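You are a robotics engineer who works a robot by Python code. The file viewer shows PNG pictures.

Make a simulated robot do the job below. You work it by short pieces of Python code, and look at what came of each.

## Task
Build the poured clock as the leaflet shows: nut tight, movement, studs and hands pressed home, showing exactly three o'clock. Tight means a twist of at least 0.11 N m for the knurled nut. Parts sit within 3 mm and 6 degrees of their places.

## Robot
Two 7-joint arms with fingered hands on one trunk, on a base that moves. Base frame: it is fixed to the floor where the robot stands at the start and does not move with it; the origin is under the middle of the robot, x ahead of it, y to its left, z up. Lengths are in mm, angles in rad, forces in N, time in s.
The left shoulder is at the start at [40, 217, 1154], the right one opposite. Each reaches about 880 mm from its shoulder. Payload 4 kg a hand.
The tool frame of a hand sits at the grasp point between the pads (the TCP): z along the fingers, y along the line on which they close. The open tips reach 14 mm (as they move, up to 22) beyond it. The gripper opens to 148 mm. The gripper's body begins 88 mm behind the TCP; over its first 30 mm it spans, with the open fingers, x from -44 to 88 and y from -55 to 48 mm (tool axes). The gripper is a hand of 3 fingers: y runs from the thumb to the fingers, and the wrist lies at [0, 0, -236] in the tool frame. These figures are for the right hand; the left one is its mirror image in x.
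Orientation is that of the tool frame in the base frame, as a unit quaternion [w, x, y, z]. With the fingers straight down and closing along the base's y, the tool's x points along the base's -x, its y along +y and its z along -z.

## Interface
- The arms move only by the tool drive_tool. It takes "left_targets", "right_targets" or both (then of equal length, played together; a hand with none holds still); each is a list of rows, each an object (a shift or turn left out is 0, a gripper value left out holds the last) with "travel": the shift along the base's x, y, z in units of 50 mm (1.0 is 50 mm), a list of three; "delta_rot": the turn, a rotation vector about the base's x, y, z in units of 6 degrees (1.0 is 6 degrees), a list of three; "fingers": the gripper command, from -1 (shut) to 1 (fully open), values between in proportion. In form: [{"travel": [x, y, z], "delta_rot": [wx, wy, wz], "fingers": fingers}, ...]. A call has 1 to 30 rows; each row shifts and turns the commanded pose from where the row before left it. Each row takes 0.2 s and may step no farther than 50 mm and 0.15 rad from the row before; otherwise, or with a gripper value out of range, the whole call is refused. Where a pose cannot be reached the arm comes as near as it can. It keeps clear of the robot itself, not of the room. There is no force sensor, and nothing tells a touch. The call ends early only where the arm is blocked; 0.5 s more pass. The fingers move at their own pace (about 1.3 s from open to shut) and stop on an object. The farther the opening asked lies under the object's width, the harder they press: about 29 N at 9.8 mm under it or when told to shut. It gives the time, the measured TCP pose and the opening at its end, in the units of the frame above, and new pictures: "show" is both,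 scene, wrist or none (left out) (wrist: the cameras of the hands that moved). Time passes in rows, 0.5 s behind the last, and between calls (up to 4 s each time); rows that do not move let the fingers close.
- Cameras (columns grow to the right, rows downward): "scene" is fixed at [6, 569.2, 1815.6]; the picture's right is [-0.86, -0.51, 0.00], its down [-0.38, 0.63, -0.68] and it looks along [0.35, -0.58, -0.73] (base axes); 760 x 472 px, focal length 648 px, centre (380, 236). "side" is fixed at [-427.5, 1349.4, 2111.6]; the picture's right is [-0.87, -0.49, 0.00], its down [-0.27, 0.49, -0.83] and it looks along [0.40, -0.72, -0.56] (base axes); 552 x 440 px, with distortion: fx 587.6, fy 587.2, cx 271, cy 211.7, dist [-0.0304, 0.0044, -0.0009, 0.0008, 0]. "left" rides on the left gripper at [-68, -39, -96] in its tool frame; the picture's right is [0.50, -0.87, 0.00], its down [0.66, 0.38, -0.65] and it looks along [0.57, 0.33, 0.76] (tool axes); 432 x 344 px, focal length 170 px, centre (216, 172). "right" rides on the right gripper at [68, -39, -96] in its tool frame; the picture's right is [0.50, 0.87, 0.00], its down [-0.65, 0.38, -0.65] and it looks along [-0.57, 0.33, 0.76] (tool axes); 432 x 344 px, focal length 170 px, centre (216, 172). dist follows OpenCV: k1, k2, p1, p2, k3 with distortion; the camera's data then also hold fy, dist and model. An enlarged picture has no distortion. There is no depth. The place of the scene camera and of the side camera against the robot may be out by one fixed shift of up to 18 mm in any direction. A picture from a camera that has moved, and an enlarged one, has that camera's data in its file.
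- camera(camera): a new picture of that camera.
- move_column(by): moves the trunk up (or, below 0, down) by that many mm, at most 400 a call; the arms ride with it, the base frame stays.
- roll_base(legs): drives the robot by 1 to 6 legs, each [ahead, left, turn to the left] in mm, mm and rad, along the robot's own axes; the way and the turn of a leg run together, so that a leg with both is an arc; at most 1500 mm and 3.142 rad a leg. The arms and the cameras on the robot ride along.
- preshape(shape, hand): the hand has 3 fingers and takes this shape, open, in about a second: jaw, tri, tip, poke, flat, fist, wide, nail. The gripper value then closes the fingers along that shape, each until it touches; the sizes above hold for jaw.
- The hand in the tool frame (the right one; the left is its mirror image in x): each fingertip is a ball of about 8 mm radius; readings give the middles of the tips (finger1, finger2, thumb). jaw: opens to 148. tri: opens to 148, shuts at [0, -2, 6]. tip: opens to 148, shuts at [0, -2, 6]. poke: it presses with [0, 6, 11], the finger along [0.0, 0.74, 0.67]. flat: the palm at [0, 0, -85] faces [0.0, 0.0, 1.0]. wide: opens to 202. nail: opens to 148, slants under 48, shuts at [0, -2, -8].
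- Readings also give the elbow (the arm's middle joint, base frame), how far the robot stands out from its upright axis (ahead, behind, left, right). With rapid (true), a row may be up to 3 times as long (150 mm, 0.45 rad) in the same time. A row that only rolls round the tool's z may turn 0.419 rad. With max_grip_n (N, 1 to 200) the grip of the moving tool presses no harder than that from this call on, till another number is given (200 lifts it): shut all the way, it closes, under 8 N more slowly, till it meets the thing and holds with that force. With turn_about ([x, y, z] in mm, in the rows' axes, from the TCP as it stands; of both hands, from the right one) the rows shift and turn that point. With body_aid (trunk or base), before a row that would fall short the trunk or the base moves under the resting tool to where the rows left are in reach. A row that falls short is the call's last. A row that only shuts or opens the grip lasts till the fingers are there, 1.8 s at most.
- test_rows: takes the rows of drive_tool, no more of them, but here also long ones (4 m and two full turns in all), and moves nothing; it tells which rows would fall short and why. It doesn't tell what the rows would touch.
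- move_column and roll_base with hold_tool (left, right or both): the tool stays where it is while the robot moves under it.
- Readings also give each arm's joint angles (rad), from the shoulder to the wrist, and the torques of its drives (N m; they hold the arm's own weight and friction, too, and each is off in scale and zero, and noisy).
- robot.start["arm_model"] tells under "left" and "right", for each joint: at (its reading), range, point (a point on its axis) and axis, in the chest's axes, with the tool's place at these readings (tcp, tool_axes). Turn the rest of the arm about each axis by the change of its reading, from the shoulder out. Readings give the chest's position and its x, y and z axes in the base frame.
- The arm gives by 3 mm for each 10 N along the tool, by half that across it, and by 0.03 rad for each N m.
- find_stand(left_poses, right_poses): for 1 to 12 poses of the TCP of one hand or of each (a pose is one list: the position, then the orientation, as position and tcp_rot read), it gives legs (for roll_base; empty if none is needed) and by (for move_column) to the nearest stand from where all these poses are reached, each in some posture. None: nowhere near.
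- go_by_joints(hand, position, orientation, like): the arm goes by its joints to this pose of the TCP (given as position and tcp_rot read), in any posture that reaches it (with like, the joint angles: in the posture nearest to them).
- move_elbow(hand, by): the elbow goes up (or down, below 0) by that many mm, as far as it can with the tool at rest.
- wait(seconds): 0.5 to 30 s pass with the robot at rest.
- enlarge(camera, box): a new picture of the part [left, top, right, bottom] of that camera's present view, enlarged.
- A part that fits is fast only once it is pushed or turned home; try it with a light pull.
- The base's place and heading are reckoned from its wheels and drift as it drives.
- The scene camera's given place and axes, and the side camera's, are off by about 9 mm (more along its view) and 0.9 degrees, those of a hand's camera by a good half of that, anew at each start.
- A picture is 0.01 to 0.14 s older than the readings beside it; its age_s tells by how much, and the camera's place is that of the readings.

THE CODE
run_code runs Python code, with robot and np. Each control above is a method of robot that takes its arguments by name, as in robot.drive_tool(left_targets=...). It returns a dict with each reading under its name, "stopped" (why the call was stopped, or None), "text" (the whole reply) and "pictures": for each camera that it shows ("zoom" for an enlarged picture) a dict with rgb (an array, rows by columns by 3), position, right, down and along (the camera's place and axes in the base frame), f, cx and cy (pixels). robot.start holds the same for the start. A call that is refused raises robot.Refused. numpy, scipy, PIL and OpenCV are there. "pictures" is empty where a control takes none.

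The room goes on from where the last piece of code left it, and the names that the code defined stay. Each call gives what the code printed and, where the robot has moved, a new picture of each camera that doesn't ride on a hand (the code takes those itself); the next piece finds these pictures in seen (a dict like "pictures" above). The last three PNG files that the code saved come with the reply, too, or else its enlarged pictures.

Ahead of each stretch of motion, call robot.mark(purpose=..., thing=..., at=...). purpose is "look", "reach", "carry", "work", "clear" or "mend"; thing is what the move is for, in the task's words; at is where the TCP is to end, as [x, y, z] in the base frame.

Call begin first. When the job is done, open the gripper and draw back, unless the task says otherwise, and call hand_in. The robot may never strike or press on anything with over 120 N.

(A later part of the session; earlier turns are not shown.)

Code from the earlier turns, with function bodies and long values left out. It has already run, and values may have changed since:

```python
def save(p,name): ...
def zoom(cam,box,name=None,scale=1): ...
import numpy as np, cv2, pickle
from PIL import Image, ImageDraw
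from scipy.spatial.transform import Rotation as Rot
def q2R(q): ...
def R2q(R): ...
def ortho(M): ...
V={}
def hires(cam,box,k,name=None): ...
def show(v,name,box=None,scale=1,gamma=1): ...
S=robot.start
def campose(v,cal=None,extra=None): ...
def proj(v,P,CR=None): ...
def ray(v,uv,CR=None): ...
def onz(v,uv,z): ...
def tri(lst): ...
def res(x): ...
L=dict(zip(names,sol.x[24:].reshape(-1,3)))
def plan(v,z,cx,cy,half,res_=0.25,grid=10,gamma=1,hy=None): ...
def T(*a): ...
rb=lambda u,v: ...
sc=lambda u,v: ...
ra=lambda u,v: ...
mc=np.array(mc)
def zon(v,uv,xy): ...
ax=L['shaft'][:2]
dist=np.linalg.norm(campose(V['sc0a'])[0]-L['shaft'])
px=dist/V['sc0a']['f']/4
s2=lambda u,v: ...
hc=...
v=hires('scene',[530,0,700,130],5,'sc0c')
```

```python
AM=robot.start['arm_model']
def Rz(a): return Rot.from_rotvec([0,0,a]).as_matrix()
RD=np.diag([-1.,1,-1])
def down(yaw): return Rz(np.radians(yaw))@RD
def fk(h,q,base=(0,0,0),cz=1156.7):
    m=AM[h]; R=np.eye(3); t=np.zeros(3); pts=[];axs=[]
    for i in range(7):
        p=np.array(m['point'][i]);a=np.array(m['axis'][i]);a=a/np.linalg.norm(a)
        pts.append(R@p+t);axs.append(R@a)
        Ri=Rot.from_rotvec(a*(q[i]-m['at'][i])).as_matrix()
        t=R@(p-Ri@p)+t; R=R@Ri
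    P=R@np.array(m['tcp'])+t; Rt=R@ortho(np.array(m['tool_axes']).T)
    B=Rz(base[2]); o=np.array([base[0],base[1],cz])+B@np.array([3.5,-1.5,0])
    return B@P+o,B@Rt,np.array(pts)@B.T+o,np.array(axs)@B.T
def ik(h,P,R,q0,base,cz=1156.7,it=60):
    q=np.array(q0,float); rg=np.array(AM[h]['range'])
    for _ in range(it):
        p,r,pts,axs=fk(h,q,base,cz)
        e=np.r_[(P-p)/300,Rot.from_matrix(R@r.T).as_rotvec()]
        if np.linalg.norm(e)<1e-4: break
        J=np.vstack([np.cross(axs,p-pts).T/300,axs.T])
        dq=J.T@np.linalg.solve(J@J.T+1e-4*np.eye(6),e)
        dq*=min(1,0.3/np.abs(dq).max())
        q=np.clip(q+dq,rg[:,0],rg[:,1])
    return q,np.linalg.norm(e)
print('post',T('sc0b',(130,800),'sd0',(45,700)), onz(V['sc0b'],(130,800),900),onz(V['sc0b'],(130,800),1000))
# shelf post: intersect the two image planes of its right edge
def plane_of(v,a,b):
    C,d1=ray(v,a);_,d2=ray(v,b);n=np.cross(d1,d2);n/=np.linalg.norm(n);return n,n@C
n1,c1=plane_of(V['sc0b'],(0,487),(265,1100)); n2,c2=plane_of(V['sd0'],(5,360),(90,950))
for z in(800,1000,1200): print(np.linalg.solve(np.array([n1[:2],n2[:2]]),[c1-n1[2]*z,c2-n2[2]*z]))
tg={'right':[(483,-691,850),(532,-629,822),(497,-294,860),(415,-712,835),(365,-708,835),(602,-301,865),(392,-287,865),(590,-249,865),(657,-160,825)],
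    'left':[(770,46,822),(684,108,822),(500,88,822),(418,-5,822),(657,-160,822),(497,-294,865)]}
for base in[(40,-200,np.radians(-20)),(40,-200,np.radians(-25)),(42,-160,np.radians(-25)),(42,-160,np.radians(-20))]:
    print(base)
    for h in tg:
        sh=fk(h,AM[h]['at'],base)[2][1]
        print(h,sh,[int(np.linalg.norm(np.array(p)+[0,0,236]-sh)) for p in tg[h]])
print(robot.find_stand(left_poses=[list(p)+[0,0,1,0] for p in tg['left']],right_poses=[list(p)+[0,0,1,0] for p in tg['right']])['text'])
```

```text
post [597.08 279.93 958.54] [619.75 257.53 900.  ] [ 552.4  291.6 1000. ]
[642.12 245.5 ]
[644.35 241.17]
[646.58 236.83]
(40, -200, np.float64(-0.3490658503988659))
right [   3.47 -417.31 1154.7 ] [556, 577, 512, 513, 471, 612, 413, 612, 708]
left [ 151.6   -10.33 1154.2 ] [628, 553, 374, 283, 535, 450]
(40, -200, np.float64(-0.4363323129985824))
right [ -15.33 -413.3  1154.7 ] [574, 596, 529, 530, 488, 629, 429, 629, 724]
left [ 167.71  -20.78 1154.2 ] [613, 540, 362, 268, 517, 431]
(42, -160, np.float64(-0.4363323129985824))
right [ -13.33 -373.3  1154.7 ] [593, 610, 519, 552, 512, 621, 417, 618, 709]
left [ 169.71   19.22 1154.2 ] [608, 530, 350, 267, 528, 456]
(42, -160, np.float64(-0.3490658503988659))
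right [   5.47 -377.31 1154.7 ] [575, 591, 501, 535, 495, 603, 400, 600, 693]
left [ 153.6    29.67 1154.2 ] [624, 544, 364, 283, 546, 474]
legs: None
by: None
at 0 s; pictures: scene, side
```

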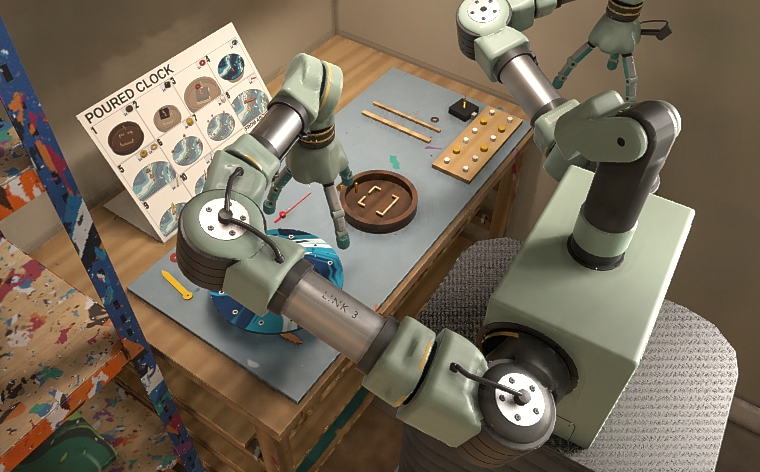

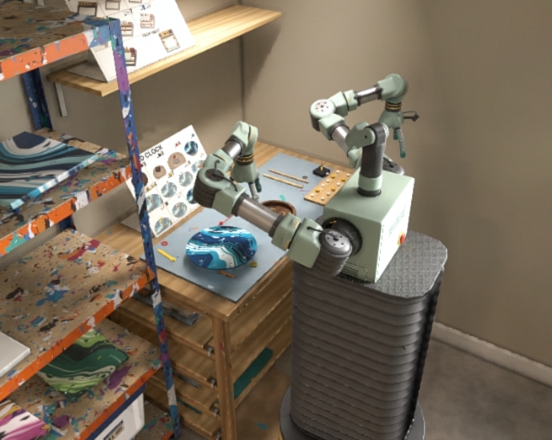

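```python
base=(41,-158,np.radians(-18))
def ikbest(h,P,R,base,q0,n=12,seed=0):
    rs=np.random.RandomState(seed); rg=np.array(AM[h]['range']); out=[]
    for i in range(n):
        q,e=ik(h,np.array(P,float),R,np.array(q0)+(rs.randn(7)*[.4,.4,.6,.3,.4,.2,.6] if i else 0),base)
        if e<1e-3 and np.sign(q[5])==np.sign(q0[5]): out.append((np.minimum(q-rg[:,0],rg[:,1]-q)[:6].min(),q))
    out.sort(key=lambda a:-a[0]); return out[0] if out else (None,None)
q0={'left':AM['left']['at'],'right':[1.9,0.2,1.9,1.0,1.0,2.0,0]}
for h in tg:
    for p in tg[h]:
        m,q=ikbest(h,p,down(0),base,q0[h])
        print(h,p,m if m is None else (round(m,2),q,fk(h,q,base)[2][3]))
```

```text
right (483, -691, 850) (np.float64(0.26), array([ 1.73, -0.14,  2.17,  1.18,  0.8 ,  1.32, -0.  ]), array([ 365.82, -462.71, 1196.23]))
right (532, -629, 822) (np.float64(0.21), array([ 1.72, -0.19,  2.36,  1.07,  0.67,  1.2 ,  0.28]), array([ 371.03, -441.97, 1188.75]))
right (497, -294, 860) None
right (415, -712, 835) (np.float64(0.3), array([ 1.76, -0.11,  2.2 ,  1.41,  0.91,  1.2 , -0.22]), array([ 361.21, -474.47, 1207.63]))
right (365, -708, 835) (np.float64(0.3), array([ 1.81, -0.1 ,  2.22,  1.62,  1.01,  1.12, -0.4 ]), array([ 358.25, -474.65, 1224.21]))
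right (602, -301, 865) None
right (392, -287, 865) None
right (590, -249, 865) None
right (657, -160, 825) None
left (770, 46, 822) (np.float64(0.58), array([ 1.48,  0.59, -1.83,  0.62, -1.84,  1.59, -1.71]), array([ 503.61,  105.99, 1117.11]))
left (684, 108, 822) (np.float64(0.82), array([ 1.47,  0.99, -1.75,  1.3 , -2.01,  1.57, -1.41]), array([ 448.29,  240.79, 1127.74]))
left (500, 88, 822) (np.float64(0.38), array([ 0.91,  1.28, -1.13,  2.13, -2.4 ,  1.82, -1.01]), array([ 357.  ,  326.67, 1084.02]))
left (418, -5, 822) (np.float64(0.08), array([ 1.07,  1.08, -1.38,  2.43, -2.53,  1.93, -0.55]), array([ 409.11,  274.24, 1064.76]))
left (657, -160, 822) (np.float64(0.8), array([ 1.48,  0.48, -1.74,  1.27, -2.06,  1.61, -0.94]), array([ 509.26,   68.88, 1120.14]))
left (497, -294, 865) (np.float64(0.66), array([ 1.5 ,  0.25, -1.65,  1.65, -2.19,  1.78, -0.41]), array([ 507.83,  -16.15, 1128.73]))
at 0 s; pictures: none, as the robot has not moved
```

```python
wall=lambda p:(p[1]-(-803-0.0695*(p[0]-378)))
def family(h,P,R,base,q0,cz=1156.7):
    out=[]
    rg=np.array(AM[h]['range'])
    for j3 in np.arange(-2.5,-0.9,0.3):
        old=AM[h]['range'][2]; AM[h]['range'][2]=[j3,j3]
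        q=np.array(q0,float);q[2]=j3
        for _ in range(80):
            p,r,pts,axs=fk(h,q,base,cz)
            e=np.r_[(np.array(P)-p)/300,Rot.from_matrix(R@r.T).as_rotvec()]
            if np.linalg.norm(e)<1e-4: break
            J=np.vstack([np.cross(axs,p-pts).T/300,axs.T]); J[:,2]=0
            dq=J.T@np.linalg.solve(J@J.T+1e-4*np.eye(6),e); dq*=min(1,0.3/np.abs(dq).max()); q=q+dq
        AM[h]['range'][2]=old
        if np.linalg.norm(e)<1e-3: out.append((q,pts[3],np.minimum(q-rg[:,0],rg[:,1]-q)[:6].min()))
    return out
qn=[1.6,0.8,-1.8,1.2,-2.0,1.7,0]
for p in [(483,-691,900),(365,-708,835),(497,-294,860),(590,-249,865),(392,-287,865)]:
    print(p)
    for q,e,m in family('right',p,down(0),base,qn): print('  ',q,e,'wall %.0f margin %.2f'%(wall(e),m))
```

```text
(483, -691, 900)
   [ 1.95  0.63 -2.5   1.2  -1.32  1.29  1.17] [ 229.53 -656.31 1248.06] wall 136 margin 0.07
   [ 1.84  0.72 -2.2   1.2  -1.63  1.47  1.19] [ 215.73 -674.99 1215.63] wall 117 margin 0.37
   [ 1.7   0.77 -1.9   1.2  -1.89  1.66  1.16] [ 207.51 -685.27 1182.05] wall 106 margin 0.67
   [ 1.55  0.79 -1.6   1.2  -2.15  1.85  1.09] [ 203.87 -688.66 1148.4 ] wall 102 margin 0.71
   [ 1.4   0.77 -1.3   1.2  -2.43  2.05  0.97] [ 204.39 -685.82 1114.69] wall 105 margin 0.44
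   [ 1.25  0.73 -1.    1.2  -2.75  2.27  0.8 ] [ 209.41 -676.27 1080.85] wall 115 margin 0.11
(365, -708, 835)
   [ 1.97  0.96 -2.5   1.62 -1.64  1.15  1.42] [ 129.   -717.59 1220.02] wall 68 margin 0.07
   [ 1.8   1.05 -2.2   1.62 -1.84  1.34  1.39] [ 110.46 -728.25 1184.19] wall 56 margin 0.37
   [ 1.6   1.1  -1.9   1.62 -2.01  1.51  1.33] [  98.85 -732.5  1152.22] wall 51 margin 0.67
   [ 1.4   1.11 -1.6   1.62 -2.16  1.67  1.27] [  91.5  -732.74 1122.34] wall 50 margin 0.70
   [ 1.19  1.1  -1.3   1.62 -2.32  1.83  1.18] [  87.25 -729.65 1092.31] wall 53 margin 0.55
   [ 0.99  1.06 -1.    1.62 -2.5   2.01  1.06] [  86.17 -722.55 1059.77] wall 60 margin 0.36
(497, -294, 860)
   [ 2.03 -0.12 -2.5   1.6  -1.08  0.82  2.18] [ 347.87 -422.23 1294.25] wall 379 margin 0.07
   [ 1.86  0.05 -2.2   1.6  -1.55  1.15  2.29] [ 351.77 -481.92 1243.01] wall 319 margin 0.37
   [ 1.66  0.16 -1.9   1.6  -1.91  1.49  2.24] [ 349.89 -516.33 1179.61] wall 285 margin 0.56
   [ 1.45  0.19 -1.6   1.6  -2.27  1.84  2.08] [ 343.53 -526.96 1112.56] wall 274 margin 0.59
   [ 1.24  0.17 -1.3   1.6  -2.69  2.23  1.81] [ 333.49 -515.26 1046.53] wall 285 margin 0.18
   [ 1.04  0.08 -1.    1.6  -3.35  2.77  1.27] [ 320.21 -480.55  985.93] wall 318 margin -0.49
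(590, -249, 865)
   [ 1.86 -0.3  -2.5   1.   -0.96  1.17  1.8 ] [ 370.29 -362.46 1230.88] wall 440 margin 0.07
   [ 1.75 -0.19 -2.2   1.   -1.4   1.35  1.89] [ 374.98 -396.08 1201.84] wall 407 margin 0.21
   [ 1.62 -0.12 -1.9   1.   -1.8   1.57  1.88] [ 376.13 -417.54 1163.57] wall 385 margin 0.28
   [ 1.48 -0.1  -1.6   1.   -2.21  1.82  1.79] [ 373.76 -424.86 1121.04] wall 378 margin 0.30
   [ 1.33 -0.12 -1.3   1.   -2.63  2.08  1.62] [ 368.22 -417.64 1078.87] wall 385 margin 0.23
   [ 1.2  -0.18 -1.    1.   -3.12  2.35  1.35] [ 360.05 -396.38 1041.58] wall 405 margin -0.26
(392, -287, 865)
   [ 2.17 -0.11 -2.5   2.04 -1.33  0.58  2.72] [ 326.19 -417.13 1339.11] wall 382 margin 0.07
   [ 1.94  0.12 -2.2   2.04 -1.74  1.05  2.74] [ 336.36 -501.53 1270.97] wall 299 margin 0.37
   [ 1.69  0.25 -1.9   2.04 -2.03  1.48  2.61] [ 335.16 -545.97 1189.15] wall 254 margin 0.47
   [ 1.43  0.29 -1.6   2.04 -2.33  1.91  2.4 ] [ 326.25 -558.62 1105.72] wall 241 margin 0.47
   [ 1.18  0.26 -1.3   2.04 -2.76  2.4   2.03] [ 311.11 -543.43 1024.42] wall 255 margin 0.11
at 0 s; pictures: none, as the robot has not moved
```

```python
def manifold(h,P,R,base,cz,sign=1,step=15):
    """all postures round the shoulder-wrist line, one wrist branch"""
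    rg=np.array(AM[h]['range']); out=[]
    q=np.array([1.6,0.8,-1.8,1.2,-2.0,1.7*sign,0]) if sign>0 else np.array([1.6,0.8,-1.8,1.2,1.0,-1.7,0])
    for j3 in np.arange(-2.5,2.55,0.25):
        ok=False
        for tr in range(4):
            qq=q.copy() if tr==0 else np.array([1.2,0.3,j3,1.3,np.random.uniform(-3,3),1.7*sign,np.random.uniform(-3,3)])
            qq[2]=j3
            for _ in range(40):
                p,r,pts,axs=fk(h,qq,base,cz)
                e=np.r_[(np.array(P)-p)/300,Rot.from_matrix(R@r.T).as_rotvec()]
                if np.linalg.norm(e)<1e-4: break
                J=np.vstack([np.cross(axs,p-pts).T/300,axs.T]); J[:,2]=0
                dq=J.T@np.linalg.solve(J@J.T+1e-4*np.eye(6),e); dq*=min(1,0.5/np.abs(dq).max()); qq=qq+dq
            qq=(qq+np.pi)%(2*np.pi)-np.pi
            if np.linalg.norm(e)<1e-3 and qq[5]*sign>0 and qq[3]>0 and abs(qq[1])<1.57: ok=True;break
        if ok: q=qq; out.append((q.copy(),pts[3],np.minimum(q-rg[:,0],rg[:,1]-q)[:6].min()))
    return out
base=(48,-90,np.radians(-4))
for cz in (1157,1257,1330):
    print('cz',cz)
    for p in [(483,-691,850),(365,-708,835),(497,-294,860),(590,-249,865),(392,-287,865)]:
        m=manifold('right',p,down(0),base,cz)
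        print(p,' '.join('%.2f:%.1f'%(q[2],mm) for q,e,mm in m if mm>0.02))
```

```text
cz 1157
(483, -691, 850) -2.50:0.1 -2.25:0.3 -2.00:0.6 -1.75:0.8 -1.50:0.7 -1.25:0.6 -1.00:0.4 -0.75:0.2 0.00:0.1 1.00:0.3 1.25:0.6 1.50:0.6 1.75:0.6 2.00:0.6 2.25:0.3 2.50:0.1
(365, -708, 835) -2.50:0.1 -2.25:0.3 -2.00:0.6 -1.75:0.8 -1.50:0.8 -1.25:0.8 -1.00:0.8 -0.75:0.7 -0.50:0.7 -0.25:0.6 0.00:0.3 1.25:0.3 1.50:0.6 1.75:0.6 2.00:0.6 2.25:0.3 2.50:0.1
(497, -294, 860) -2.50:0.1 -2.25:0.3 -2.00:0.6 -1.75:0.6 -1.50:0.5 -1.25:0.3
(590, -249, 865) -2.50:0.1 -2.25:0.3 -2.00:0.6 -1.75:0.8 -1.50:0.5 -1.25:0.3
(392, -287, 865) -2.50:0.1 -2.25:0.2 -2.00:0.2 -1.75:0.2 -1.50:0.2 -1.25:0.2
cz 1257
(483, -691, 850) -2.50:0.1 -2.25:0.3 -2.00:0.6 -1.75:0.8 -1.50:0.9 -1.25:0.7 -1.00:0.5 -0.75:0.3 -0.50:0.1 0.25:0.3 0.50:0.4 0.75:0.5 1.00:0.6 1.25:0.6 1.50:0.6 1.75:0.6 2.00:0.6 2.25:0.3 2.50:0.1
(365, -708, 835) -2.50:0.1 -2.25:0.3 -2.00:0.6 -1.75:0.8 -1.50:0.9 -1.25:0.9 -1.00:0.8 -0.75:0.7 -0.50:0.6 -0.25:0.4 0.00:0.1 0.50:0.3 0.75:0.1 1.00:0.2 1.25:0.5 1.50:0.6 1.75:0.6 2.00:0.6 2.25:0.3 2.50:0.1
(497, -294, 860) -2.50:0.1 -2.25:0.3 -2.00:0.6 -1.75:0.6 -1.50:0.4 -1.25:0.2
(590, -249, 865) -2.50:0.1 -2.25:0.3 -2.00:0.6 -1.75:0.7 -1.50:0.5 -1.25:0.2 -0.50:0.2 -0.25:0.0 0.00:0.1 0.25:0.0
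(392, -287, 865) -2.50:0.1 -2.25:0.3 -2.00:0.3 -1.75:0.3 -1.50:0.2 -1.25:0.0
cz 1330
(483, -691, 850) -2.50:0.1 -2.25:0.3 -2.00:0.6 -1.75:0.8 -1.50:0.8 -1.25:0.8 -1.00:0.6 -0.75:0.4 -0.50:0.2 0.25:0.1 0.50:0.4 0.75:0.6 1.00:0.7 1.25:0.7 1.50:0.6 1.75:0.7 2.00:0.6 2.25:0.3 2.50:0.1
(365, -708, 835) -2.50:0.1 -2.25:0.3 -2.00:0.6 -1.75:0.8 -1.50:1.0 -1.25:0.9 -1.00:0.8 -0.75:0.7 -0.50:0.5 -0.25:0.3 0.00:0.1 0.50:0.1 0.75:0.5 1.00:0.6 1.25:0.6 1.50:0.6 1.75:0.6 2.00:0.6 2.25:0.3 2.50:0.1
(497, -294, 860) -2.50:0.1 -2.25:0.3 -2.00:0.6 -1.75:0.5 -1.50:0.3 -1.25:0.1 -0.50:0.2 -0.25:0.2 0.00:0.1 0.25:0.1
(590, -249, 865) -2.50:0.1 -2.25:0.3 -2.00:0.6 -1.75:0.7 -1.50:0.4 -1.25:0.2 -0.50:0.1 -0.25:0.3 0.00:0.2 0.25:0.1
(392, -287, 865) -2.50:0.1 -2.25:0.3 -2.00:0.4 -1.75:0.3 -1.50:0.1
at 0 s; pictures: none, as the robot has not moved
```

```python
for p in [(483,-691,850),(365,-708,835),(497,-294,860),(590,-249,865),(392,-287,865)]:
    m=manifold('right',p,down(0),base,1157,-1)
    print(p,' '.join('%.2f:%.1f(%.1f,%.1f)'%(q[2],mm,q[4],q[6]) for q,e,mm in m if mm>0.02))
qa=np.array(AM['right']['at'])
for goal in [(450,-450,1080),(400,-600,1080),(500,-550,1100)]:
  for sg in (1,-1):
    m=manifold('right',goal,down(0),(0,0,0),1157,sg)
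    for q,e,mm in m:
        if abs(q[2]+1.75)<0.01 or abs(q[2]+1.25)<0.01:
            tr=[fk('right',qa+(q-qa)*t) for t in np.linspace(0,1,21)]
            P=np.array([t[0] for t in tr]); a,b=P[0],P[-1]; u=(b-a)/np.linalg.norm(b-a)
            dev=np.linalg.norm((P-a)-np.outer(((P-a)@u).clip(0,np.linalg.norm(b-a)),u),axis=1).max()
            print(goal,sg,q,'m %.2f dev %.0f'%(mm,dev),'zmax %.0f wall %.0f'%(P[:,2].max(),min(wall(p) for p in P)))
row={'travel':[ (497-165-48)/50,(-294+90+589)/50,(900-1080)/50]}
print(robot.test_rows(right_targets=[row])['text'])
```

```text
(483, -691, 850) -2.50:0.1(2.3,-1.3) -2.25:0.3(2.2,-1.2) -2.00:0.6(2.2,-1.2) -1.75:0.7(2.1,-1.1) -1.50:0.8(2.1,-1.1) -1.25:0.8(2.0,-1.1) -1.00:0.9(2.0,-1.0) -0.75:0.8(1.9,-1.0) -0.50:0.6(1.9,-0.9) -0.25:0.4(1.8,-0.8) 0.00:0.1(1.8,-0.7) 1.00:0.3(0.2,-1.8) 1.25:0.6(-0.3,-2.1) 1.50:0.6(-0.7,-2.4) 1.75:0.6(-1.1,-2.5) 2.00:0.6(-1.4,-2.6) 2.25:0.3(-1.8,-2.6) 2.50:0.1(-2.3,-2.4)
(365, -708, 835) -2.50:0.1(2.0,-1.2) -2.25:0.3(2.0,-1.2) -2.00:0.6(2.0,-1.1) -1.75:0.8(2.0,-1.1) -1.50:0.8(2.0,-1.1) -1.25:0.8(2.0,-1.1) -1.00:0.9(2.0,-1.1) -0.75:0.9(2.0,-1.1) -0.50:0.9(2.0,-1.1) -0.25:0.9(2.0,-1.0) 0.00:0.8(2.0,-0.9) 0.25:0.3(2.0,-0.7) 1.50:0.6(-0.5,-2.7) 1.75:0.6(-1.0,-2.9) 2.00:0.6(-1.4,-3.1) 2.25:0.3(-1.8,-3.1) 2.50:0.1(-2.5,-2.7)
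(497, -294, 860) -2.50:0.1(2.1,-0.2) -2.25:0.3(2.0,-0.1) -2.00:0.6(2.0,0.0) -1.75:0.6(2.0,0.1) -1.50:0.6(2.0,0.2) -1.25:0.6(2.1,0.3) -1.00:0.4(2.2,0.5)
(590, -249, 865) -2.50:0.1(2.5,-0.5) -2.25:0.3(2.3,-0.4) -2.00:0.6(2.2,-0.2) -1.75:0.8(2.1,-0.1) -1.50:0.8(2.0,-0.0) -1.25:0.7(2.0,0.1) -1.00:0.4(2.0,0.2)
(392, -287, 865) -2.50:0.1(1.7,0.2) -2.25:0.2(1.8,0.3) -2.00:0.2(1.9,0.4) -1.75:0.2(2.0,0.5) -1.50:0.2(2.0,0.5) -1.25:0.2(2.2,0.7) -1.00:0.2(2.4,0.9)
(450, -450, 1080) 1 [ 2.07  1.15 -1.75  1.58 -2.23  2.34  1.15] m 0.53 dev 445 zmax 1386 wall 201
(450, -450, 1080) 1 [ 1.72  1.14 -1.25  1.58 -2.68  2.74  0.86] m 0.12 dev 395 zmax 1358 wall 201
(450, -450, 1080) -1 [ 2.07  1.15 -1.75  1.58  2.65 -2.34 -0.26] m 0.22 dev 715 zmax 1751 wall 124
(450, -450, 1080) -1 [ 1.72  1.14 -1.25  1.58  2.83 -2.74  0.08] m 0.03 dev 670 zmax 1727 wall 108
(400, -600, 1080) 1 [ 2.12  1.33 -1.75  1.31 -2.55  2.54  0.53] m 0.31 dev 462 zmax 1412 wall 201
(400, -600, 1080) 1 [ 1.75  1.32 -1.25  1.31 -2.97  2.88  0.23] m -0.11 dev 421 zmax 1387 wall 201
(400, -600, 1080) -1 [ 2.12  1.33 -1.75  1.31  2.62 -2.54 -0.58] m 0.24 dev 722 zmax 1771 wall 116
(400, -600, 1080) -1 [ 1.75  1.32 -1.25  1.31  2.79 -2.88 -0.29] m -0.01 dev 675 zmax 1739 wall 96
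(500, -550, 1100) 1 [ 2.03  1.01 -1.75  0.99 -2.4   2.41  0.62] m 0.45 dev 499 zmax 1455 wall 201
(500, -550, 1100) 1 [ 1.78  1.   -1.25  0.99 -3.03  2.83  0.26] m -0.17 dev 452 zmax 1427 wall 201
(500, -550, 1100) -1 [ 2.03  1.01 -1.75  0.99  2.57 -2.41 -0.69] m 0.29 dev 720 zmax 1785 wall 104
(500, -550, 1100) -1 [ 1.78  1.   -1.25  0.99  2.65 -2.83 -0.35] m 0.03 dev 675 zmax 1755 wall 86
right hand would fall short: row 1 (row 1: the arm would meet the robot's body; short by 119.0 mm and 0.0 rad; another posture of the arm reaches the last pose; with body_aid the robot looks for a place from which the rows are in reach)
right fingertips at the last pose, as now bent (base frame): [[376.0, -161.0, 894.0], [518.0, -161.0, 894.0], [447.0, -284.0, 894.0]]
at 0 s; pictures: scene, side
```

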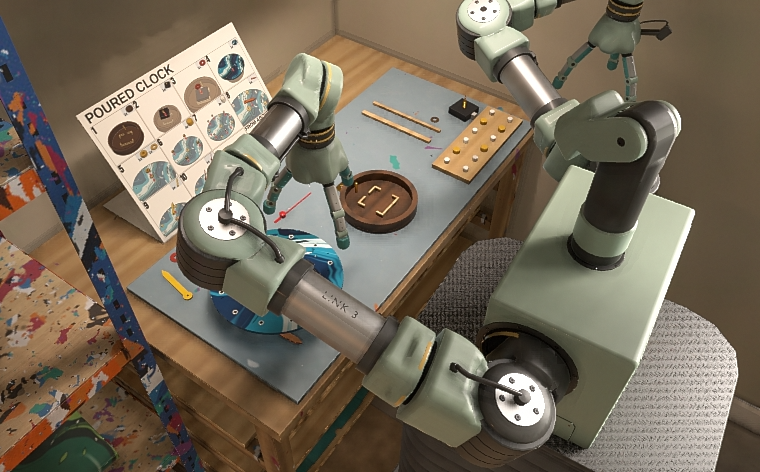

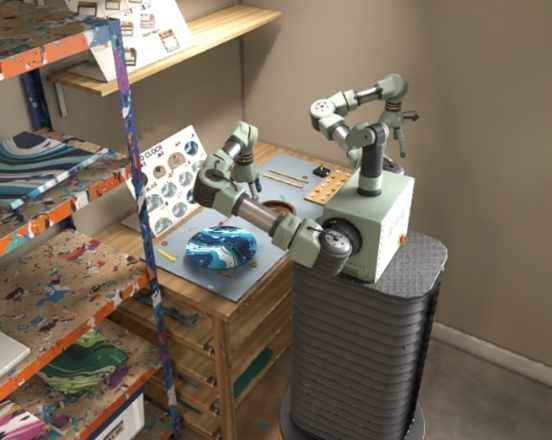

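```python
from scipy.optimize import minimize
qa=np.array(AM['right']['at']); rg=np.array(AM['right']['range'])
goal=np.array([450,-480,1040.])
def cam_az(h,yaw): return (yaw+(210 if h=='right' else -30))%360   # world azimuth of hand camera seen from TCP
m=manifold('right',goal,down(0),(0,0,0),1157,-1)
qg=[q for q,e,mm in m if abs(q[2]+1.5)<0.01][0]; print(qg)
def fkq(h,Q):  # vectorised: TCP, wrist, elbow, tool R
    m=AM[h]; n=len(Q); R=np.tile(np.eye(3),(n,1,1)); t=np.zeros((n,3)); pts=[]
    for i in range(7):
        p=np.array(m['point'][i]);a=np.array(m['axis'][i]);a=a/np.linalg.norm(a)
        pts.append(R@p+t)
        Ri=Rot.from_rotvec(np.outer(Q[:,i]-m['at'][i],a)).as_matrix()
        t=np.einsum('nij,nj->ni',R,p-Ri@p)+t; R=R@Ri
    o=np.array([3.5+4,-1.5-2,1156.7])
    return R@np.array(m['tcp'])+t+o,pts[5]+o,pts[3]+o,R@ortho(np.array(m['tool_axes']).T)
def evalp(x,nv,verbose=False):
    Qs=[qa]+[np.r_[v,qa[6]+(qg[6]-qa[6])*(i+1)/(nv+1)] for i,v in enumerate(x.reshape(nv,6))]+[qg]
    c=0
    for a,b in zip(Qs[:-1],Qs[1:]):
        Q=a+(b-a)*np.linspace(0,1,13)[:,None]
        P,W,E,R=fkq('right',Q)
        u=P[-1]-P[0];l=np.linalg.norm(u)+1e-9;u=u/l
        dev=np.linalg.norm((P-P[0])-np.outer(((P-P[0])@u).clip(0,l),u),axis=1).max()
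        sink=min(P[0,2],P[-1,2])-P[:,2].min()
        c+=np.linalg.norm(np.diff(P,axis=0),axis=1).sum()+0.5*np.linalg.norm(np.diff(W,axis=0),axis=1).sum()+150*np.abs(b-a).max()
        pen=max(0,dev-150)**2+max(0,sink-25)**2
        for X,mw in((P,195),(W,170),(E,150)): pen+=(np.maximum(0,mw-wall(X.T))**2).sum()+(np.maximum(0,1000-X[:,2])**2).sum()+(np.maximum(0,X[:,1]+290)**2).sum()+(np.maximum(0,X[:,0]-700)**2).sum()
        c+=pen*0.5
        if verbose: print(b,'dev %.0f sink %.0f'%(dev,sink),P[-1],W[-1],E[-1],'wall',min(wall(P.T).min(),wall(W.T).min()),'zmin',P[:,2].min(),'zmax',P[:,2].max(),'ymax',max(P[:,1].max(),W[:,1].max(),E[:,1].max()))
    return c if not verbose else Qs
best={}
for nv in(1,2):
    rs=np.random.RandomState(1); bb=None
    for tr in range(6):
        x0=np.concatenate([(qa+(qg-qa)*(i+1)/(nv+1))[:6]+rs.randn(6)*0.4*(tr>0) for i in range(nv)])
        bnds=[(lo+0.2,hi-0.2) for lo,hi in rg[:6]]*nv
        s=minimize(evalp,np.clip(x0,*np.array(bnds).T),args=(nv,),method='L-BFGS-B',bounds=bnds,options=dict(maxiter=60))
        if bb is None or s.fun<bb.fun: bb=s
    print(nv,bb.fun); best[nv]=evalp(bb.x,nv,True)
```

```text
[ 1.8   1.21 -1.5   1.57  2.54 -2.37 -0.31]
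1 3487.1295827678982
[ 1.54  0.13  0.76  0.69 -1.01  1.54 -1.02] dev 168 sink 0 [ 553.86 -455.67 1494.03] [ 624.87 -421.74 1271.85] [ 403.92 -286.51 1166.99] wall 189.07363377230502 zmin 1080.2 zmax 1494.0273940790887 ymax -286.507904033928
[ 1.8   1.21 -1.5   1.57  2.54 -2.37 -0.31] dev 173 sink 0 [ 454.  -482.  1039.7] [ 454.   -482.07 1275.4 ] [ 195.62 -550.08 1193.52] wall 276.1356803864227 zmin 1039.6999694208225 zmax 1649.3639348755596 ymax -286.507904033928
2 2238.297627094304
[ 1.15  0.26  0.64  1.82  0.27  1.16 -1.26] dev 93 sink 0 [ 186.52 -562.05 1363.09] [ 387.39 -478.39 1272.47] [ 372.69 -329.42 1036.49] wall 194.7110095089115 zmin 1080.2 zmax 1363.085163606856 ymax -329.4160896283727
[ 0.45  1.32  0.19  1.88  1.19 -0.55 -0.79] dev 150 sink 0 [ 549.75 -505.09 1321.09] [ 322.54 -530.94 1263.96] [ 108.12 -573.64 1089.91] wall 220.68530679418836 zmin 1321.0898277759577 zmax 1496.5707858056303 ymax -329.4160896283727
[ 1.8   1.21 -1.5   1.57  2.54 -2.37 -0.31] dev 106 sink 4 [ 454.  -482.  1039.7] [ 454.   -482.07 1275.4 ] [ 195.62 -550.08 1193.52] wall 268.20438143804984 zmin 1035.922230546106 zmax 1321.0898277759577 ymax -439.41857450920975
at 0 s; pictures: none, as the robot has not moved
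```

```python
goal=np.array([550,-330,1030.])
m=manifold('right',goal,down(-40),(0,0,0),1157,-1)
qg=[q for q,e,mm in m if abs(q[2]+1.5)<0.01][0]; print(qg)
old=best[2]
x0=np.concatenate([old[1][:6],old[2][:6]])
s=minimize(evalp,x0,args=(2,),method='L-BFGS-B',bounds=bnds,options=dict(maxiter=200))
print(s.fun); Qs=evalp(s.x,2,True)
for q in Qs[1:]:
    P,W,E,R=fkq('right',q[None]); print(P[0],R[0][:,2],E[0])
```

```text
[ 1.74  0.81 -1.5   1.4   2.45 -2.23  0.53]
2312.476506840124
[ 0.99  0.47  0.36  1.91  0.22  1.5  -0.97] dev 105 sink 0 [ 169.7  -479.91 1362.69] [ 384.12 -448.63 1269.93] [ 328.   -392.69 1001.94] wall 195.26713785650293 zmin 1080.2 zmax 1362.6928700951785 ymax -392.68549235121714
[ 0.57  1.3  -0.05  2.09  1.22 -0.37 -0.22] dev 150 sink 0 [ 529.54 -356.72 1309.67] [ 328.03 -458.45 1241.85] [ 122.68 -570.53 1089.  ] wall 308.61328720123765 zmin 1309.6728614312967 zmax 1490.1217489483977 ymax -355.650232765013
[ 1.74  0.81 -1.5   1.4   2.45 -2.23  0.53] dev 72 sink 17 [ 554.  -332.  1029.7] [ 553.96 -332.07 1265.4 ] [ 313.96 -461.53 1204.32] wall 341.0778214407453 zmin 1012.8510494792596 zmax 1309.6728614312967 ymax -289.50775489271416
[ 169.7  -479.91 1362.69] [-0.91 -0.13  0.39] [ 328.   -392.69 1001.94]
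[ 529.54 -356.72 1309.67] [0.86 0.43 0.29] [ 122.68 -570.53 1089.  ]
[ 554.  -332.  1029.7] [ 0.  0. -1.] [ 313.96 -461.53 1204.32]
at 0 s; pictures: none, as the robot has not moved
```

```python
def upd(r):
    global S
    if 'left_position' in r: S=r
    if r.get('stopped'): print('STOPPED:',r['stopped'])
    return r
def rd(h): 
    return '%s t=%.1f P=%s q=%s op=%.1f j=%s'%(h,S['t'],np.array(S[h+'_position']),np.round(S[h+'_tcp_rot'],3).tolist(),S[h+'_opening'],np.array(S[h+'_joint angles']))
robot.mark(purpose='reach',thing='movement',at=[483,-691,852])
for q in Qs[1:]:
    P,W,E,R=fkq('right',q[None])
    r=upd(robot.go_by_joints(hand='right',position=P[0].tolist(),orientation=R2q(R[0]),like=q.tolist()))
    print(rd('right'),S['right_elbow'])
    if r['stopped'] or np.abs(np.array(S['right_joint angles'])-q).max()>0.35: print('differs');break
```

```text
right t=4.4 P=[ 169.7 -480.1 1361.7] q=[0.731, -0.193, -0.517, 0.401] op=148.0 j=[ 2.25 -0.14  2.    1.91 -1.7   2.1   0.58] [329.5, -195.8, 1374.1]
differs
at 4 s; pictures: scene, side
```

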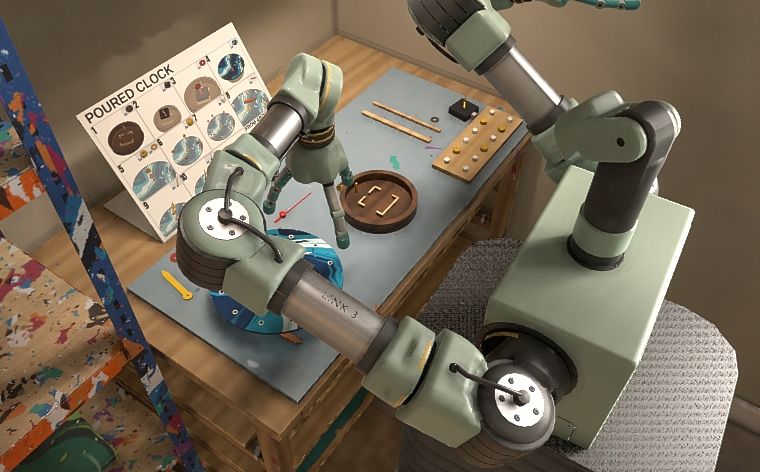

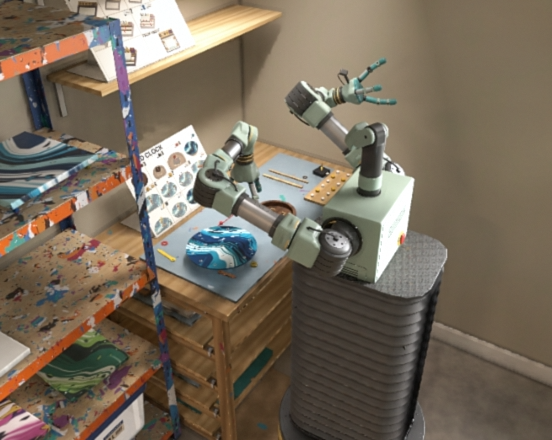

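```python
print(r['text'])
v=hires('scene',[250,30,370,200],6,'tmp')
def overlay_arm(v,h,base=(0,0,0)):
    im=v['rgb'].copy()
    p,R,pts,axs=fk(h,S[h+'_joint angles'],base)
    off=np.array(S[h+'_position'])-p; pts=pts+off
    W=pts[5]
    for i,col in((4,(255,0,0)),(5,(255,255,0)),(6,(0,255,255))):
        for s in np.arange(-150,151,25):
            uv=proj(v,W+axs[i]*s); cv2.circle(im,tuple(int(a) for a in uv),4 if s%50==0 else 2,col,-1)
    return im
Image.fromarray(overlay_arm(v,'left')).save('a.png')
v=hires('side',[190,50,410,200],5,'tmp2'); v['rgb']=overlay_arm(v,'left'); Image.fromarray(overlay_arm(v,'right')).save('b.png')
print('mm/px scene',np.linalg.norm(np.array([450,-24,1296])-v['C'])/v['f'],np.linalg.norm(np.array([450,-24,1296])-V['tmp']['C'])/V['tmp']['f'])
```

```text
t: 4.4
left_position: [452.8, -24.0, 1059.6]
left_tcp_rot: [-0.001, 0.0, 1.0, 0.001]
left_opening: 147.8
left_shape: jaw
left_fingertips: [[-71.1, 40.8, 6.0], [70.7, 40.5, 5.9], [-0.5, -81.3, 5.4]]
left_joint angles: [1.902, 0.169, -1.571, 1.607, -1.892, 1.974, -0.773]
left_joint torques: [17.11, 0.94, 9.03, -0.9, -0.03, 0.0, -0.21]
left_elbow: [386.3, 248.6, 1271.8]
right_position: [169.7, -480.1, 1361.7]
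right_tcp_rot: [0.731, -0.193, -0.517, 0.401]
right_opening: 148.0
right_shape: jaw
right_fingertips: [[70.8, 40.7, 6.4], [-70.8, 41.5, 6.5], [0.0, -82.8, 6.0]]
right_joint angles: [2.255, -0.136, 2.0, 1.909, -1.702, 2.096, 0.583]
right_joint torques: [13.5, -2.47, -4.08, -2.67, -0.57, -0.23, 0.25]
right_elbow: [329.5, -195.8, 1374.1]
trunk travel left (down, up): [-325.0, 181.0]
robot x, y, heading: [0.6, -4.1, -0.005]
stands out: [547.0, 276.0, 302.0, 543.0]
chest position: [3.9, -0.7, 1157.5]
chest axes: [[1.0, 0.0, -0.0033], [0.0, 1.0, 0.0006], [0.0033, -0.0006, 1.0]]
mm/px scene 0.6203134948646811 0.23262125326407626
at 4 s; pictures: a.png, b.png
```

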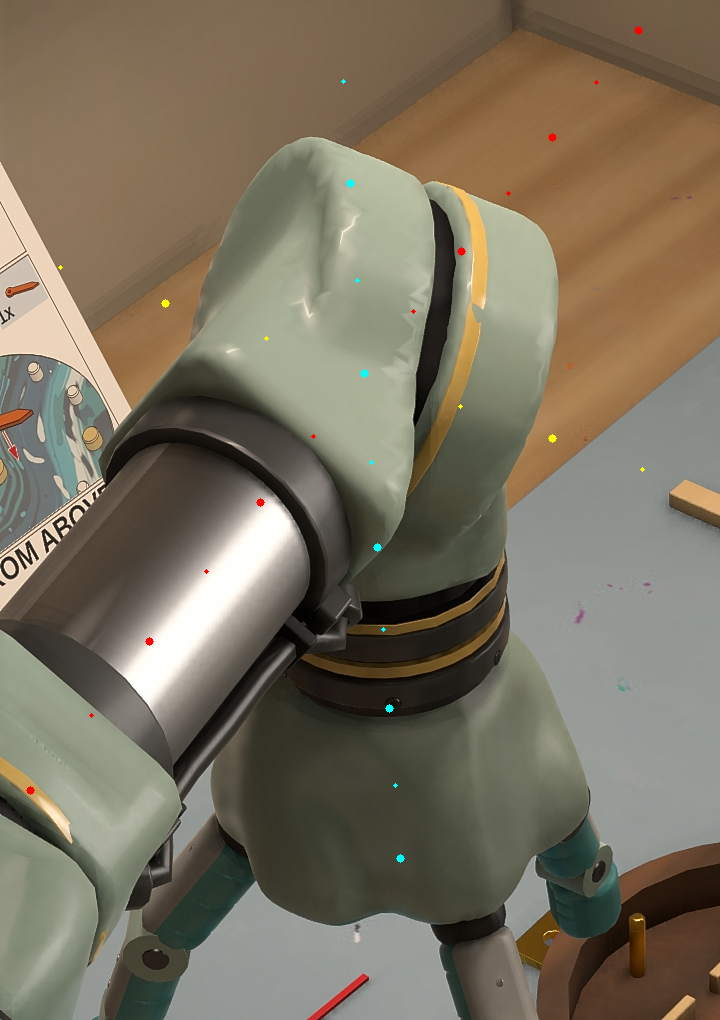

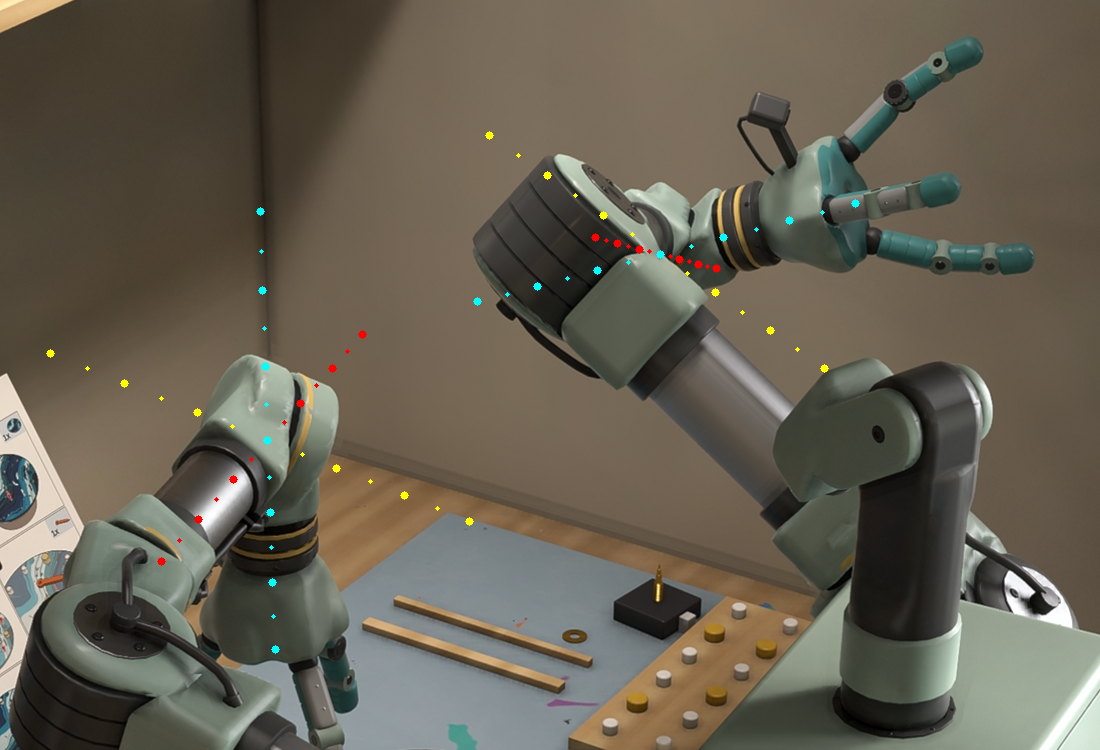

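```python
from scipy.spatial.transform import Slerp
from scipy.ndimage import gaussian_filter1d
CMD={h:dict(P=np.array(S[h+'_position'],float),R=q2R(S[h+'_tcp_rot']),op=148.) for h in('left','right')}
def mount(h):
    s=1 if h=='right' else -1
    al=np.array([-s*0.6547*np.cos(np.pi/6),0.6547*0.5,0.7559]); al/=np.linalg.norm(al)
    rt=np.array([0.5,s*np.cos(np.pi/6),0]); return np.array([s*68.,-39.26,-96.]),np.array([rt,np.cross(al,rt),al]).T
def tcp_from_cam(h,p=None):
    p=p or robot.camera(camera=h)['pictures'][h]
    Rc=p['R'] if 'R' in p else ortho(np.array([p['right'],p['down'],p['along']]).T); C=p['C'] if 'C' in p else np.array(p['position'])
    t,Rm=mount(h); R=Rc@Rm.T; return C-R@t,R
def yaw_of(R): M=R@RD.T; return np.degrees(np.arctan2(M[1,0]-M[0,1],M[0,0]+M[1,1]))
def sync(h):
    P,R=tcp_from_cam(h); CMD[h]['P']=P; CMD[h]['R']=R
def dense(h,wps,v,w,start=None):
    """wps: list of dict(P,R,op,v,w); returns dense samples with cost s in rows"""
    c=dict(start or CMD[h]); Ps=[c['P']];Rs=[c['R']];O=[c['op']];s=[0.]
    for wp in wps:
        P=np.array(wp.get('P',c['P']),float);R=wp.get('R',c['R']);op=wp.get('op',c['op'])
        rv=Rot.from_matrix(R@c['R'].T).as_rotvec()
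        n=max(np.linalg.norm(P-c['P'])/wp.get('v',v),np.linalg.norm(rv)/wp.get('w',w),abs(op-c['op'])/22,wp.get('n',0),0.05)
        k=int(np.ceil(n*10))
        for t in np.arange(1,k+1)/k:
            Ps.append(c['P']+(P-c['P'])*t);Rs.append(Rot.from_rotvec(rv*t).as_matrix()@c['R']);O.append(c['op']+(op-c['op'])*t);s.append(s[-1]+n/k)
        c=dict(P=P,R=R,op=op)
    return np.array(s),np.array(Ps),np.array(Rs),np.array(O)
def traj(h,wps,v=40,w=0.14,sm=0.7,start=None,n=None):
    s,Ps,Rs,O=dense(h,wps,v,w,start)
    pad=2.2*sm; tot=s[-1]+2*pad*0.6
    n=n or max(1,int(np.ceil(tot)))
    g=np.arange(-4*sm-1,s[-1]+4*sm+1,0.05)
    X=np.c_[Ps,Rs.reshape(-1,9),O]
    Xg=np.stack([np.interp(g,s,X[:,i]) for i in range(13)],1)
    if sm>0: Xg=gaussian_filter1d(Xg,sm/0.05,axis=0,mode='nearest')
    ts=np.linspace(-pad*0.6,s[-1]+pad*0.6,n+1)[1:]
    Y=np.stack([np.interp(ts,g,Xg[:,i]) for i in range(13)],1); Y[-1]=X[-1]
    return [dict(P=y[:3],R=ortho(y[3:12].reshape(3,3)),op=y[12]) for y in Y]
def torows(h,tr):
    c=CMD[h]; rows=[]
    for p in tr:
        row={'travel':((p['P']-c['P'])/50).tolist(),'delta_rot':(Rot.from_matrix(p['R']@c['R'].T).as_rotvec()/np.radians(6)).tolist()}
        if abs(p['op']-c['op'])>1e-6: row['fingers']=float(np.clip(p['op']/74-1,-1,1))
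        rows.append(row); c=p
    return rows
LOG=[]
def play(left=None,right=None,test=False,**kw):
    T_={h:list(t) for h,t in(('left',left),('right',right)) if t}
    n=max(len(t) for t in T_.values())
    for t in T_.values(): t+= [t[-1]]*(n-len(t))
    if test:
        if n>30:
            idx=np.unique(np.linspace(0,n-1,30).round().astype(int)); T_={h:[t[i] for i in idx] for h,t in T_.items()}
        txt=robot.test_rows(**{h+'_targets':torows(h,t) for h,t in T_.items()})['text']; print('\n'.join(l for l in txt.split('\n') if 'fingertips' not in l)); return 'fall short' not in txt or 'no row' in txt
    for i in range(0,n,30):
        r=upd(robot.drive_tool(**{h+'_targets':torows(h,t[i:i+30]) for h,t in T_.items()},**kw))
        for h,t in T_.items(): CMD[h]=dict(t[i:i+30][-1])
        LOG.append(r)
        if r['stopped']: print(r['text']); raise RuntimeError('stopped')
    return r
def chk(h):
    P,R=tcp_from_cam(h)
    print(rd(h)); print('   cam-TCP',P,'yaw %.2f'%yaw_of(R),'err',P-CMD[h]['P'],'rot err mrad',Rot.from_matrix(R@CMD[h]['R'].T).as_rotvec()*1000)
    print('   tips',S[h+'_fingertips'],'tq',S[h+'_joint torques'])
for h in CMD: print(tcp_from_cam(h)[0],S[h+'_position'])
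sync('left')
robot.mark(purpose='reach',thing='red rubber washer',at=[770,46,822])
upd(robot.preshape(shape='nail',hand='left'))
tr=traj('left',[dict(P=[600,35,990],R=down(70),op=34)])
if play(left=tr,test=True): pass
```

```text
[ 449.89  -23.4  1060.5 ] [452.8, -24.0, 1059.6]
[ 168.6  -479.45 1362.32] [169.7, -480.1, 1361.7]
every row is in reach
at 5 s; pictures: scene, side
```

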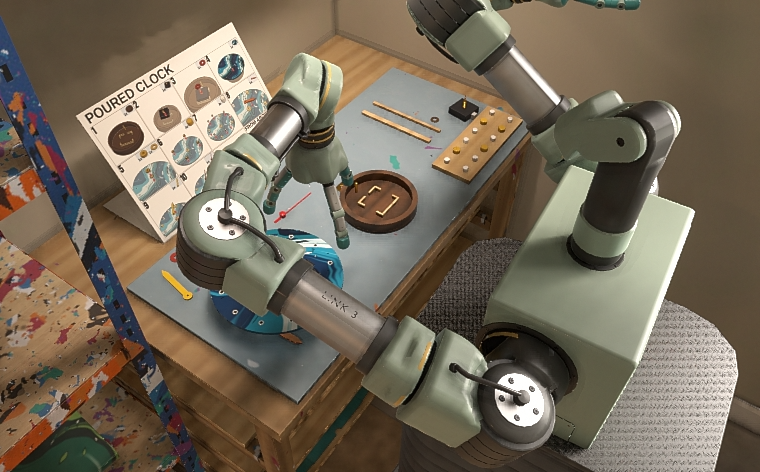

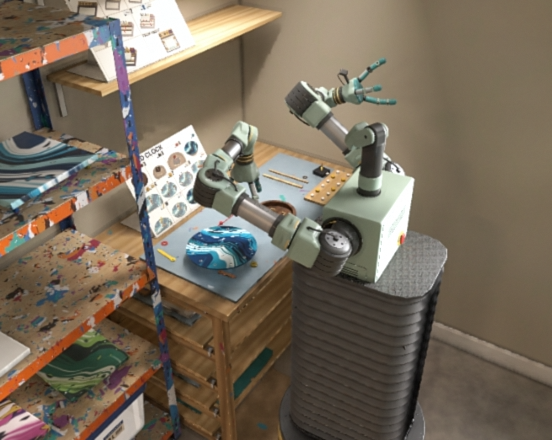

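```python
_play=play
def play(left=None,right=None,test=False,**kw):
    if test:
        T_={h:list(t) for h,t in(('left',left),('right',right)) if t}
        n=max(len(t) for t in T_.values())
        for t in T_.values(): t+= [t[-1]]*(n-len(t))
        if n>30:
            idx=np.unique(np.linspace(0,n-1,30).round().astype(int)); T_={h:[t[i] for i in idx] for h,t in T_.items()}
        txt=robot.test_rows(**{h+'_targets':torows(h,t) for h,t in T_.items()})['text']
        ok='every row is in reach' in txt
        if not ok: print(txt)
        return ok
    return _play(left,right,**kw)
def go(left=None,right=None,**kw):
    assert play(left,right,test=True),'not in reach'
    return play(left,right,**kw)
go(left=tr); chk('left')
v=hires('left',[0,0,432,344],3,'l1'); show(v,'a.png')
```

```text
left t=8.9 P=[598.9  35.9 989.8] q=[-0.001, -0.573, 0.819, 0.002] op=33.2 j=[ 1.74  0.13 -1.66  1.04 -2.03  1.95 -0.08]
   cam-TCP [599.29  36.63 988.65] yaw 70.03 err [-0.71  1.63 -1.35] rot err mrad [1.38 1.94 0.55]
   tips [[-22.1, 12.3, -7.8], [20.4, 12.2, -7.2], [-0.6, -25.2, -7.8]] tq [20.82, 0.97, 8.47, 0.04, -0.03, 0.19, -0.28]
at 9 s; pictures: scene, side, a.png
```

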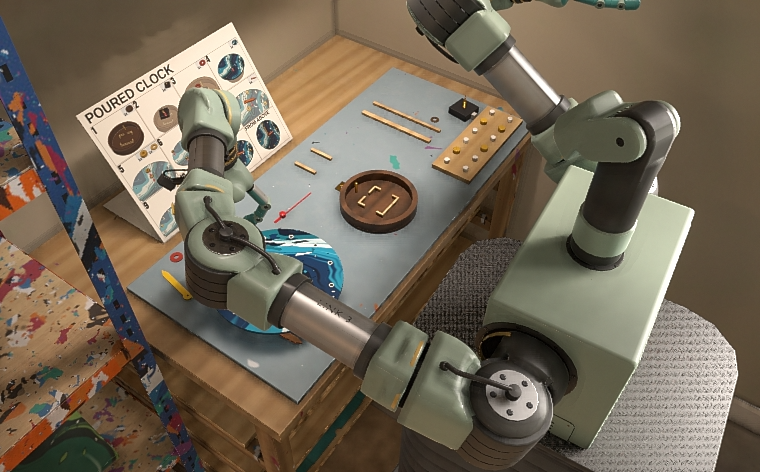

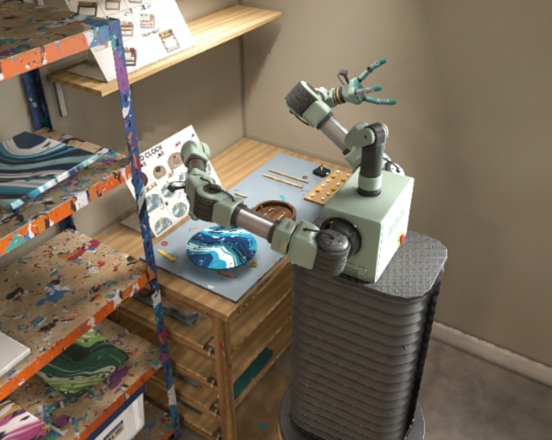

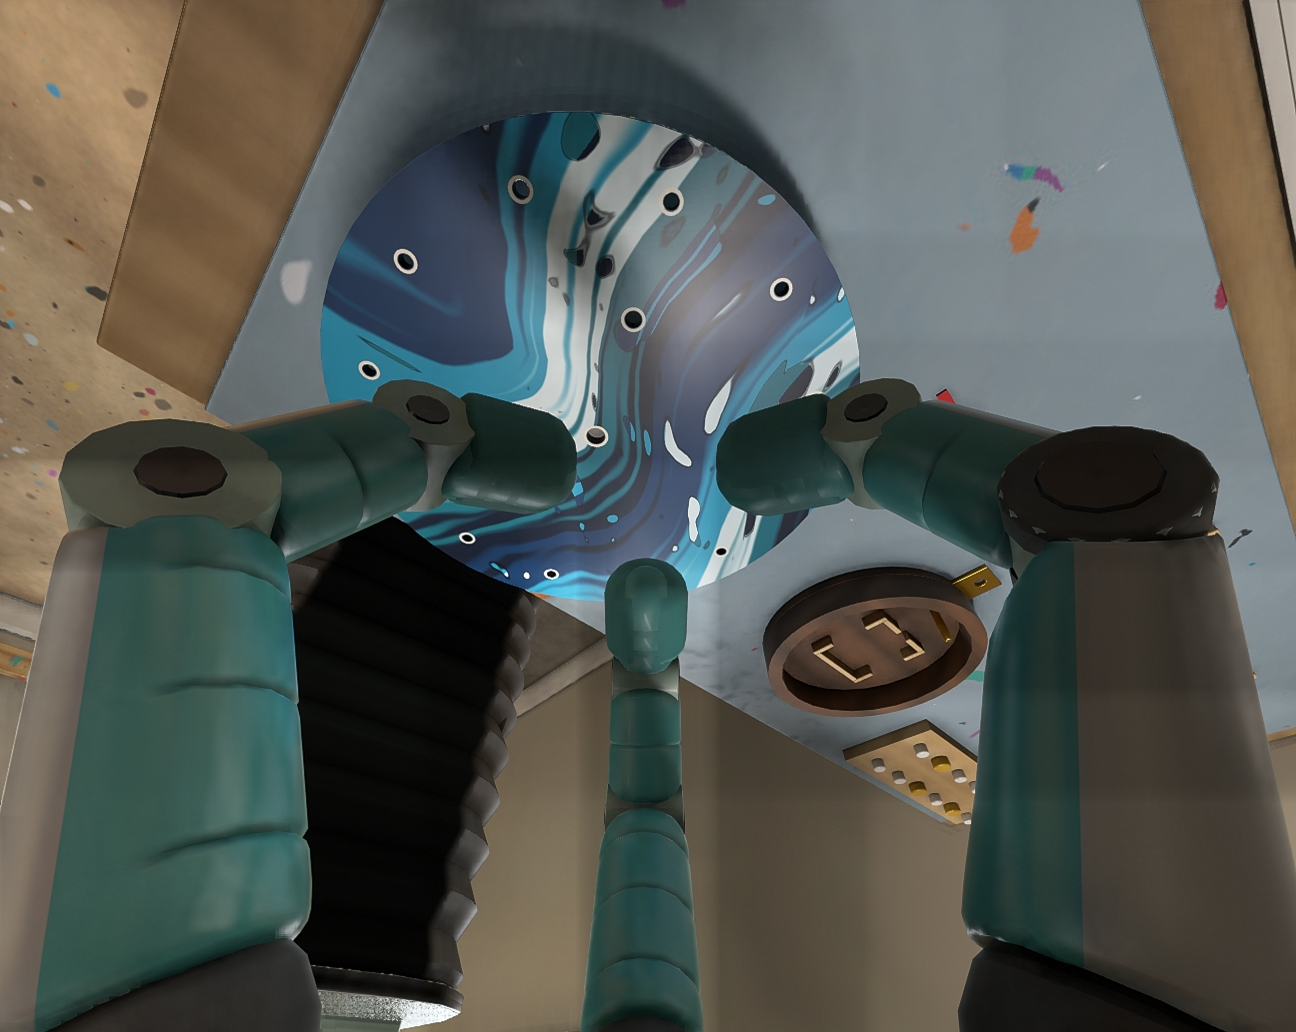

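```python
p=zoom('scene',[228,85,298,160],'a.png',2)
v=hires('scene',[120,130,420,400],6,'sc1'); show(v,'b.png',scale=0.8)
v=hires('left',[90,0,432,285],6,'l1')
goal=np.array([480,-165,1050.])
for sg in(1,-1):
    m=manifold('right',goal,down(-40),(0,0,0),1157,sg)
    for q,e,mm in m:
        if mm>0.05:
            qa=np.array(S['right_joint angles']); Q=qa+(q-qa)*np.linspace(0,1,21)[:,None]
            P,W,E,R=fkq('right',Q); u=P[-1]-P[0];l=np.linalg.norm(u);u=u/l
            dev=np.linalg.norm((P-P[0])-np.outer(((P-P[0])@u).clip(0,l),u),axis=1).max()
            print(sg,q,'m %.2f dev %.0f'%(mm,dev),P[:,2].min(),P[:,2].max())
```

```text
1 [ 2.43  0.36 -2.5   1.76 -1.11  1.25  2.71] m 0.07 dev 523 1049.7000032505277 1522.6411555764676
1 [ 2.29  0.49 -2.25  1.76 -1.39  1.46  2.79] m 0.32 dev 492 1049.700015483213 1536.6125773005028
1 [ 2.14  0.57 -2.    1.76 -1.62  1.68  2.8 ] m 0.57 dev 458 1049.6999915168255 1546.1497948622455
1 [ 1.98  0.61 -1.75  1.76 -1.85  1.91  2.77] m 0.76 dev 423 1049.7000076644617 1550.4389465205072
1 [ 1.81  0.62 -1.5   1.76 -2.09  2.16  2.68] m 0.70 dev 389 1049.7000253477468 1549.2692528418654
1 [ 1.64  0.59 -1.25  1.76 -2.4   2.47  2.51] m 0.39 dev 355 1049.7000665478408 1543.5306372509378
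-1 [ 2.43  0.36 -2.5   1.76  2.72 -1.25  0.25] m 0.07 dev 682 1049.697654389525 1676.0308970059928
-1 [ 2.29  0.49 -2.25  1.76  2.59 -1.46  0.49] m 0.27 dev 649 1049.7000280795621 1716.3471552121591
-1 [ 2.14  0.57 -2.    1.76  2.54 -1.68  0.68] m 0.33 dev 612 1049.6999888680741 1752.2087153849106
-1 [ 1.98  0.61 -1.75  1.76  2.52 -1.91  0.86] m 0.34 dev 578 1049.6999929644871 1773.6821615046895
-1 [ 1.81  0.62 -1.5   1.76  2.56 -2.16  1.04] m 0.30 dev 544 1049.6999986534556 1780.1162313250866
-1 [ 1.64  0.59 -1.25  1.76  2.67 -2.47  1.28] m 0.20 dev 508 1049.6999847596364 1770.1568799176189
at 9 s; pictures: a.png, b.png
```

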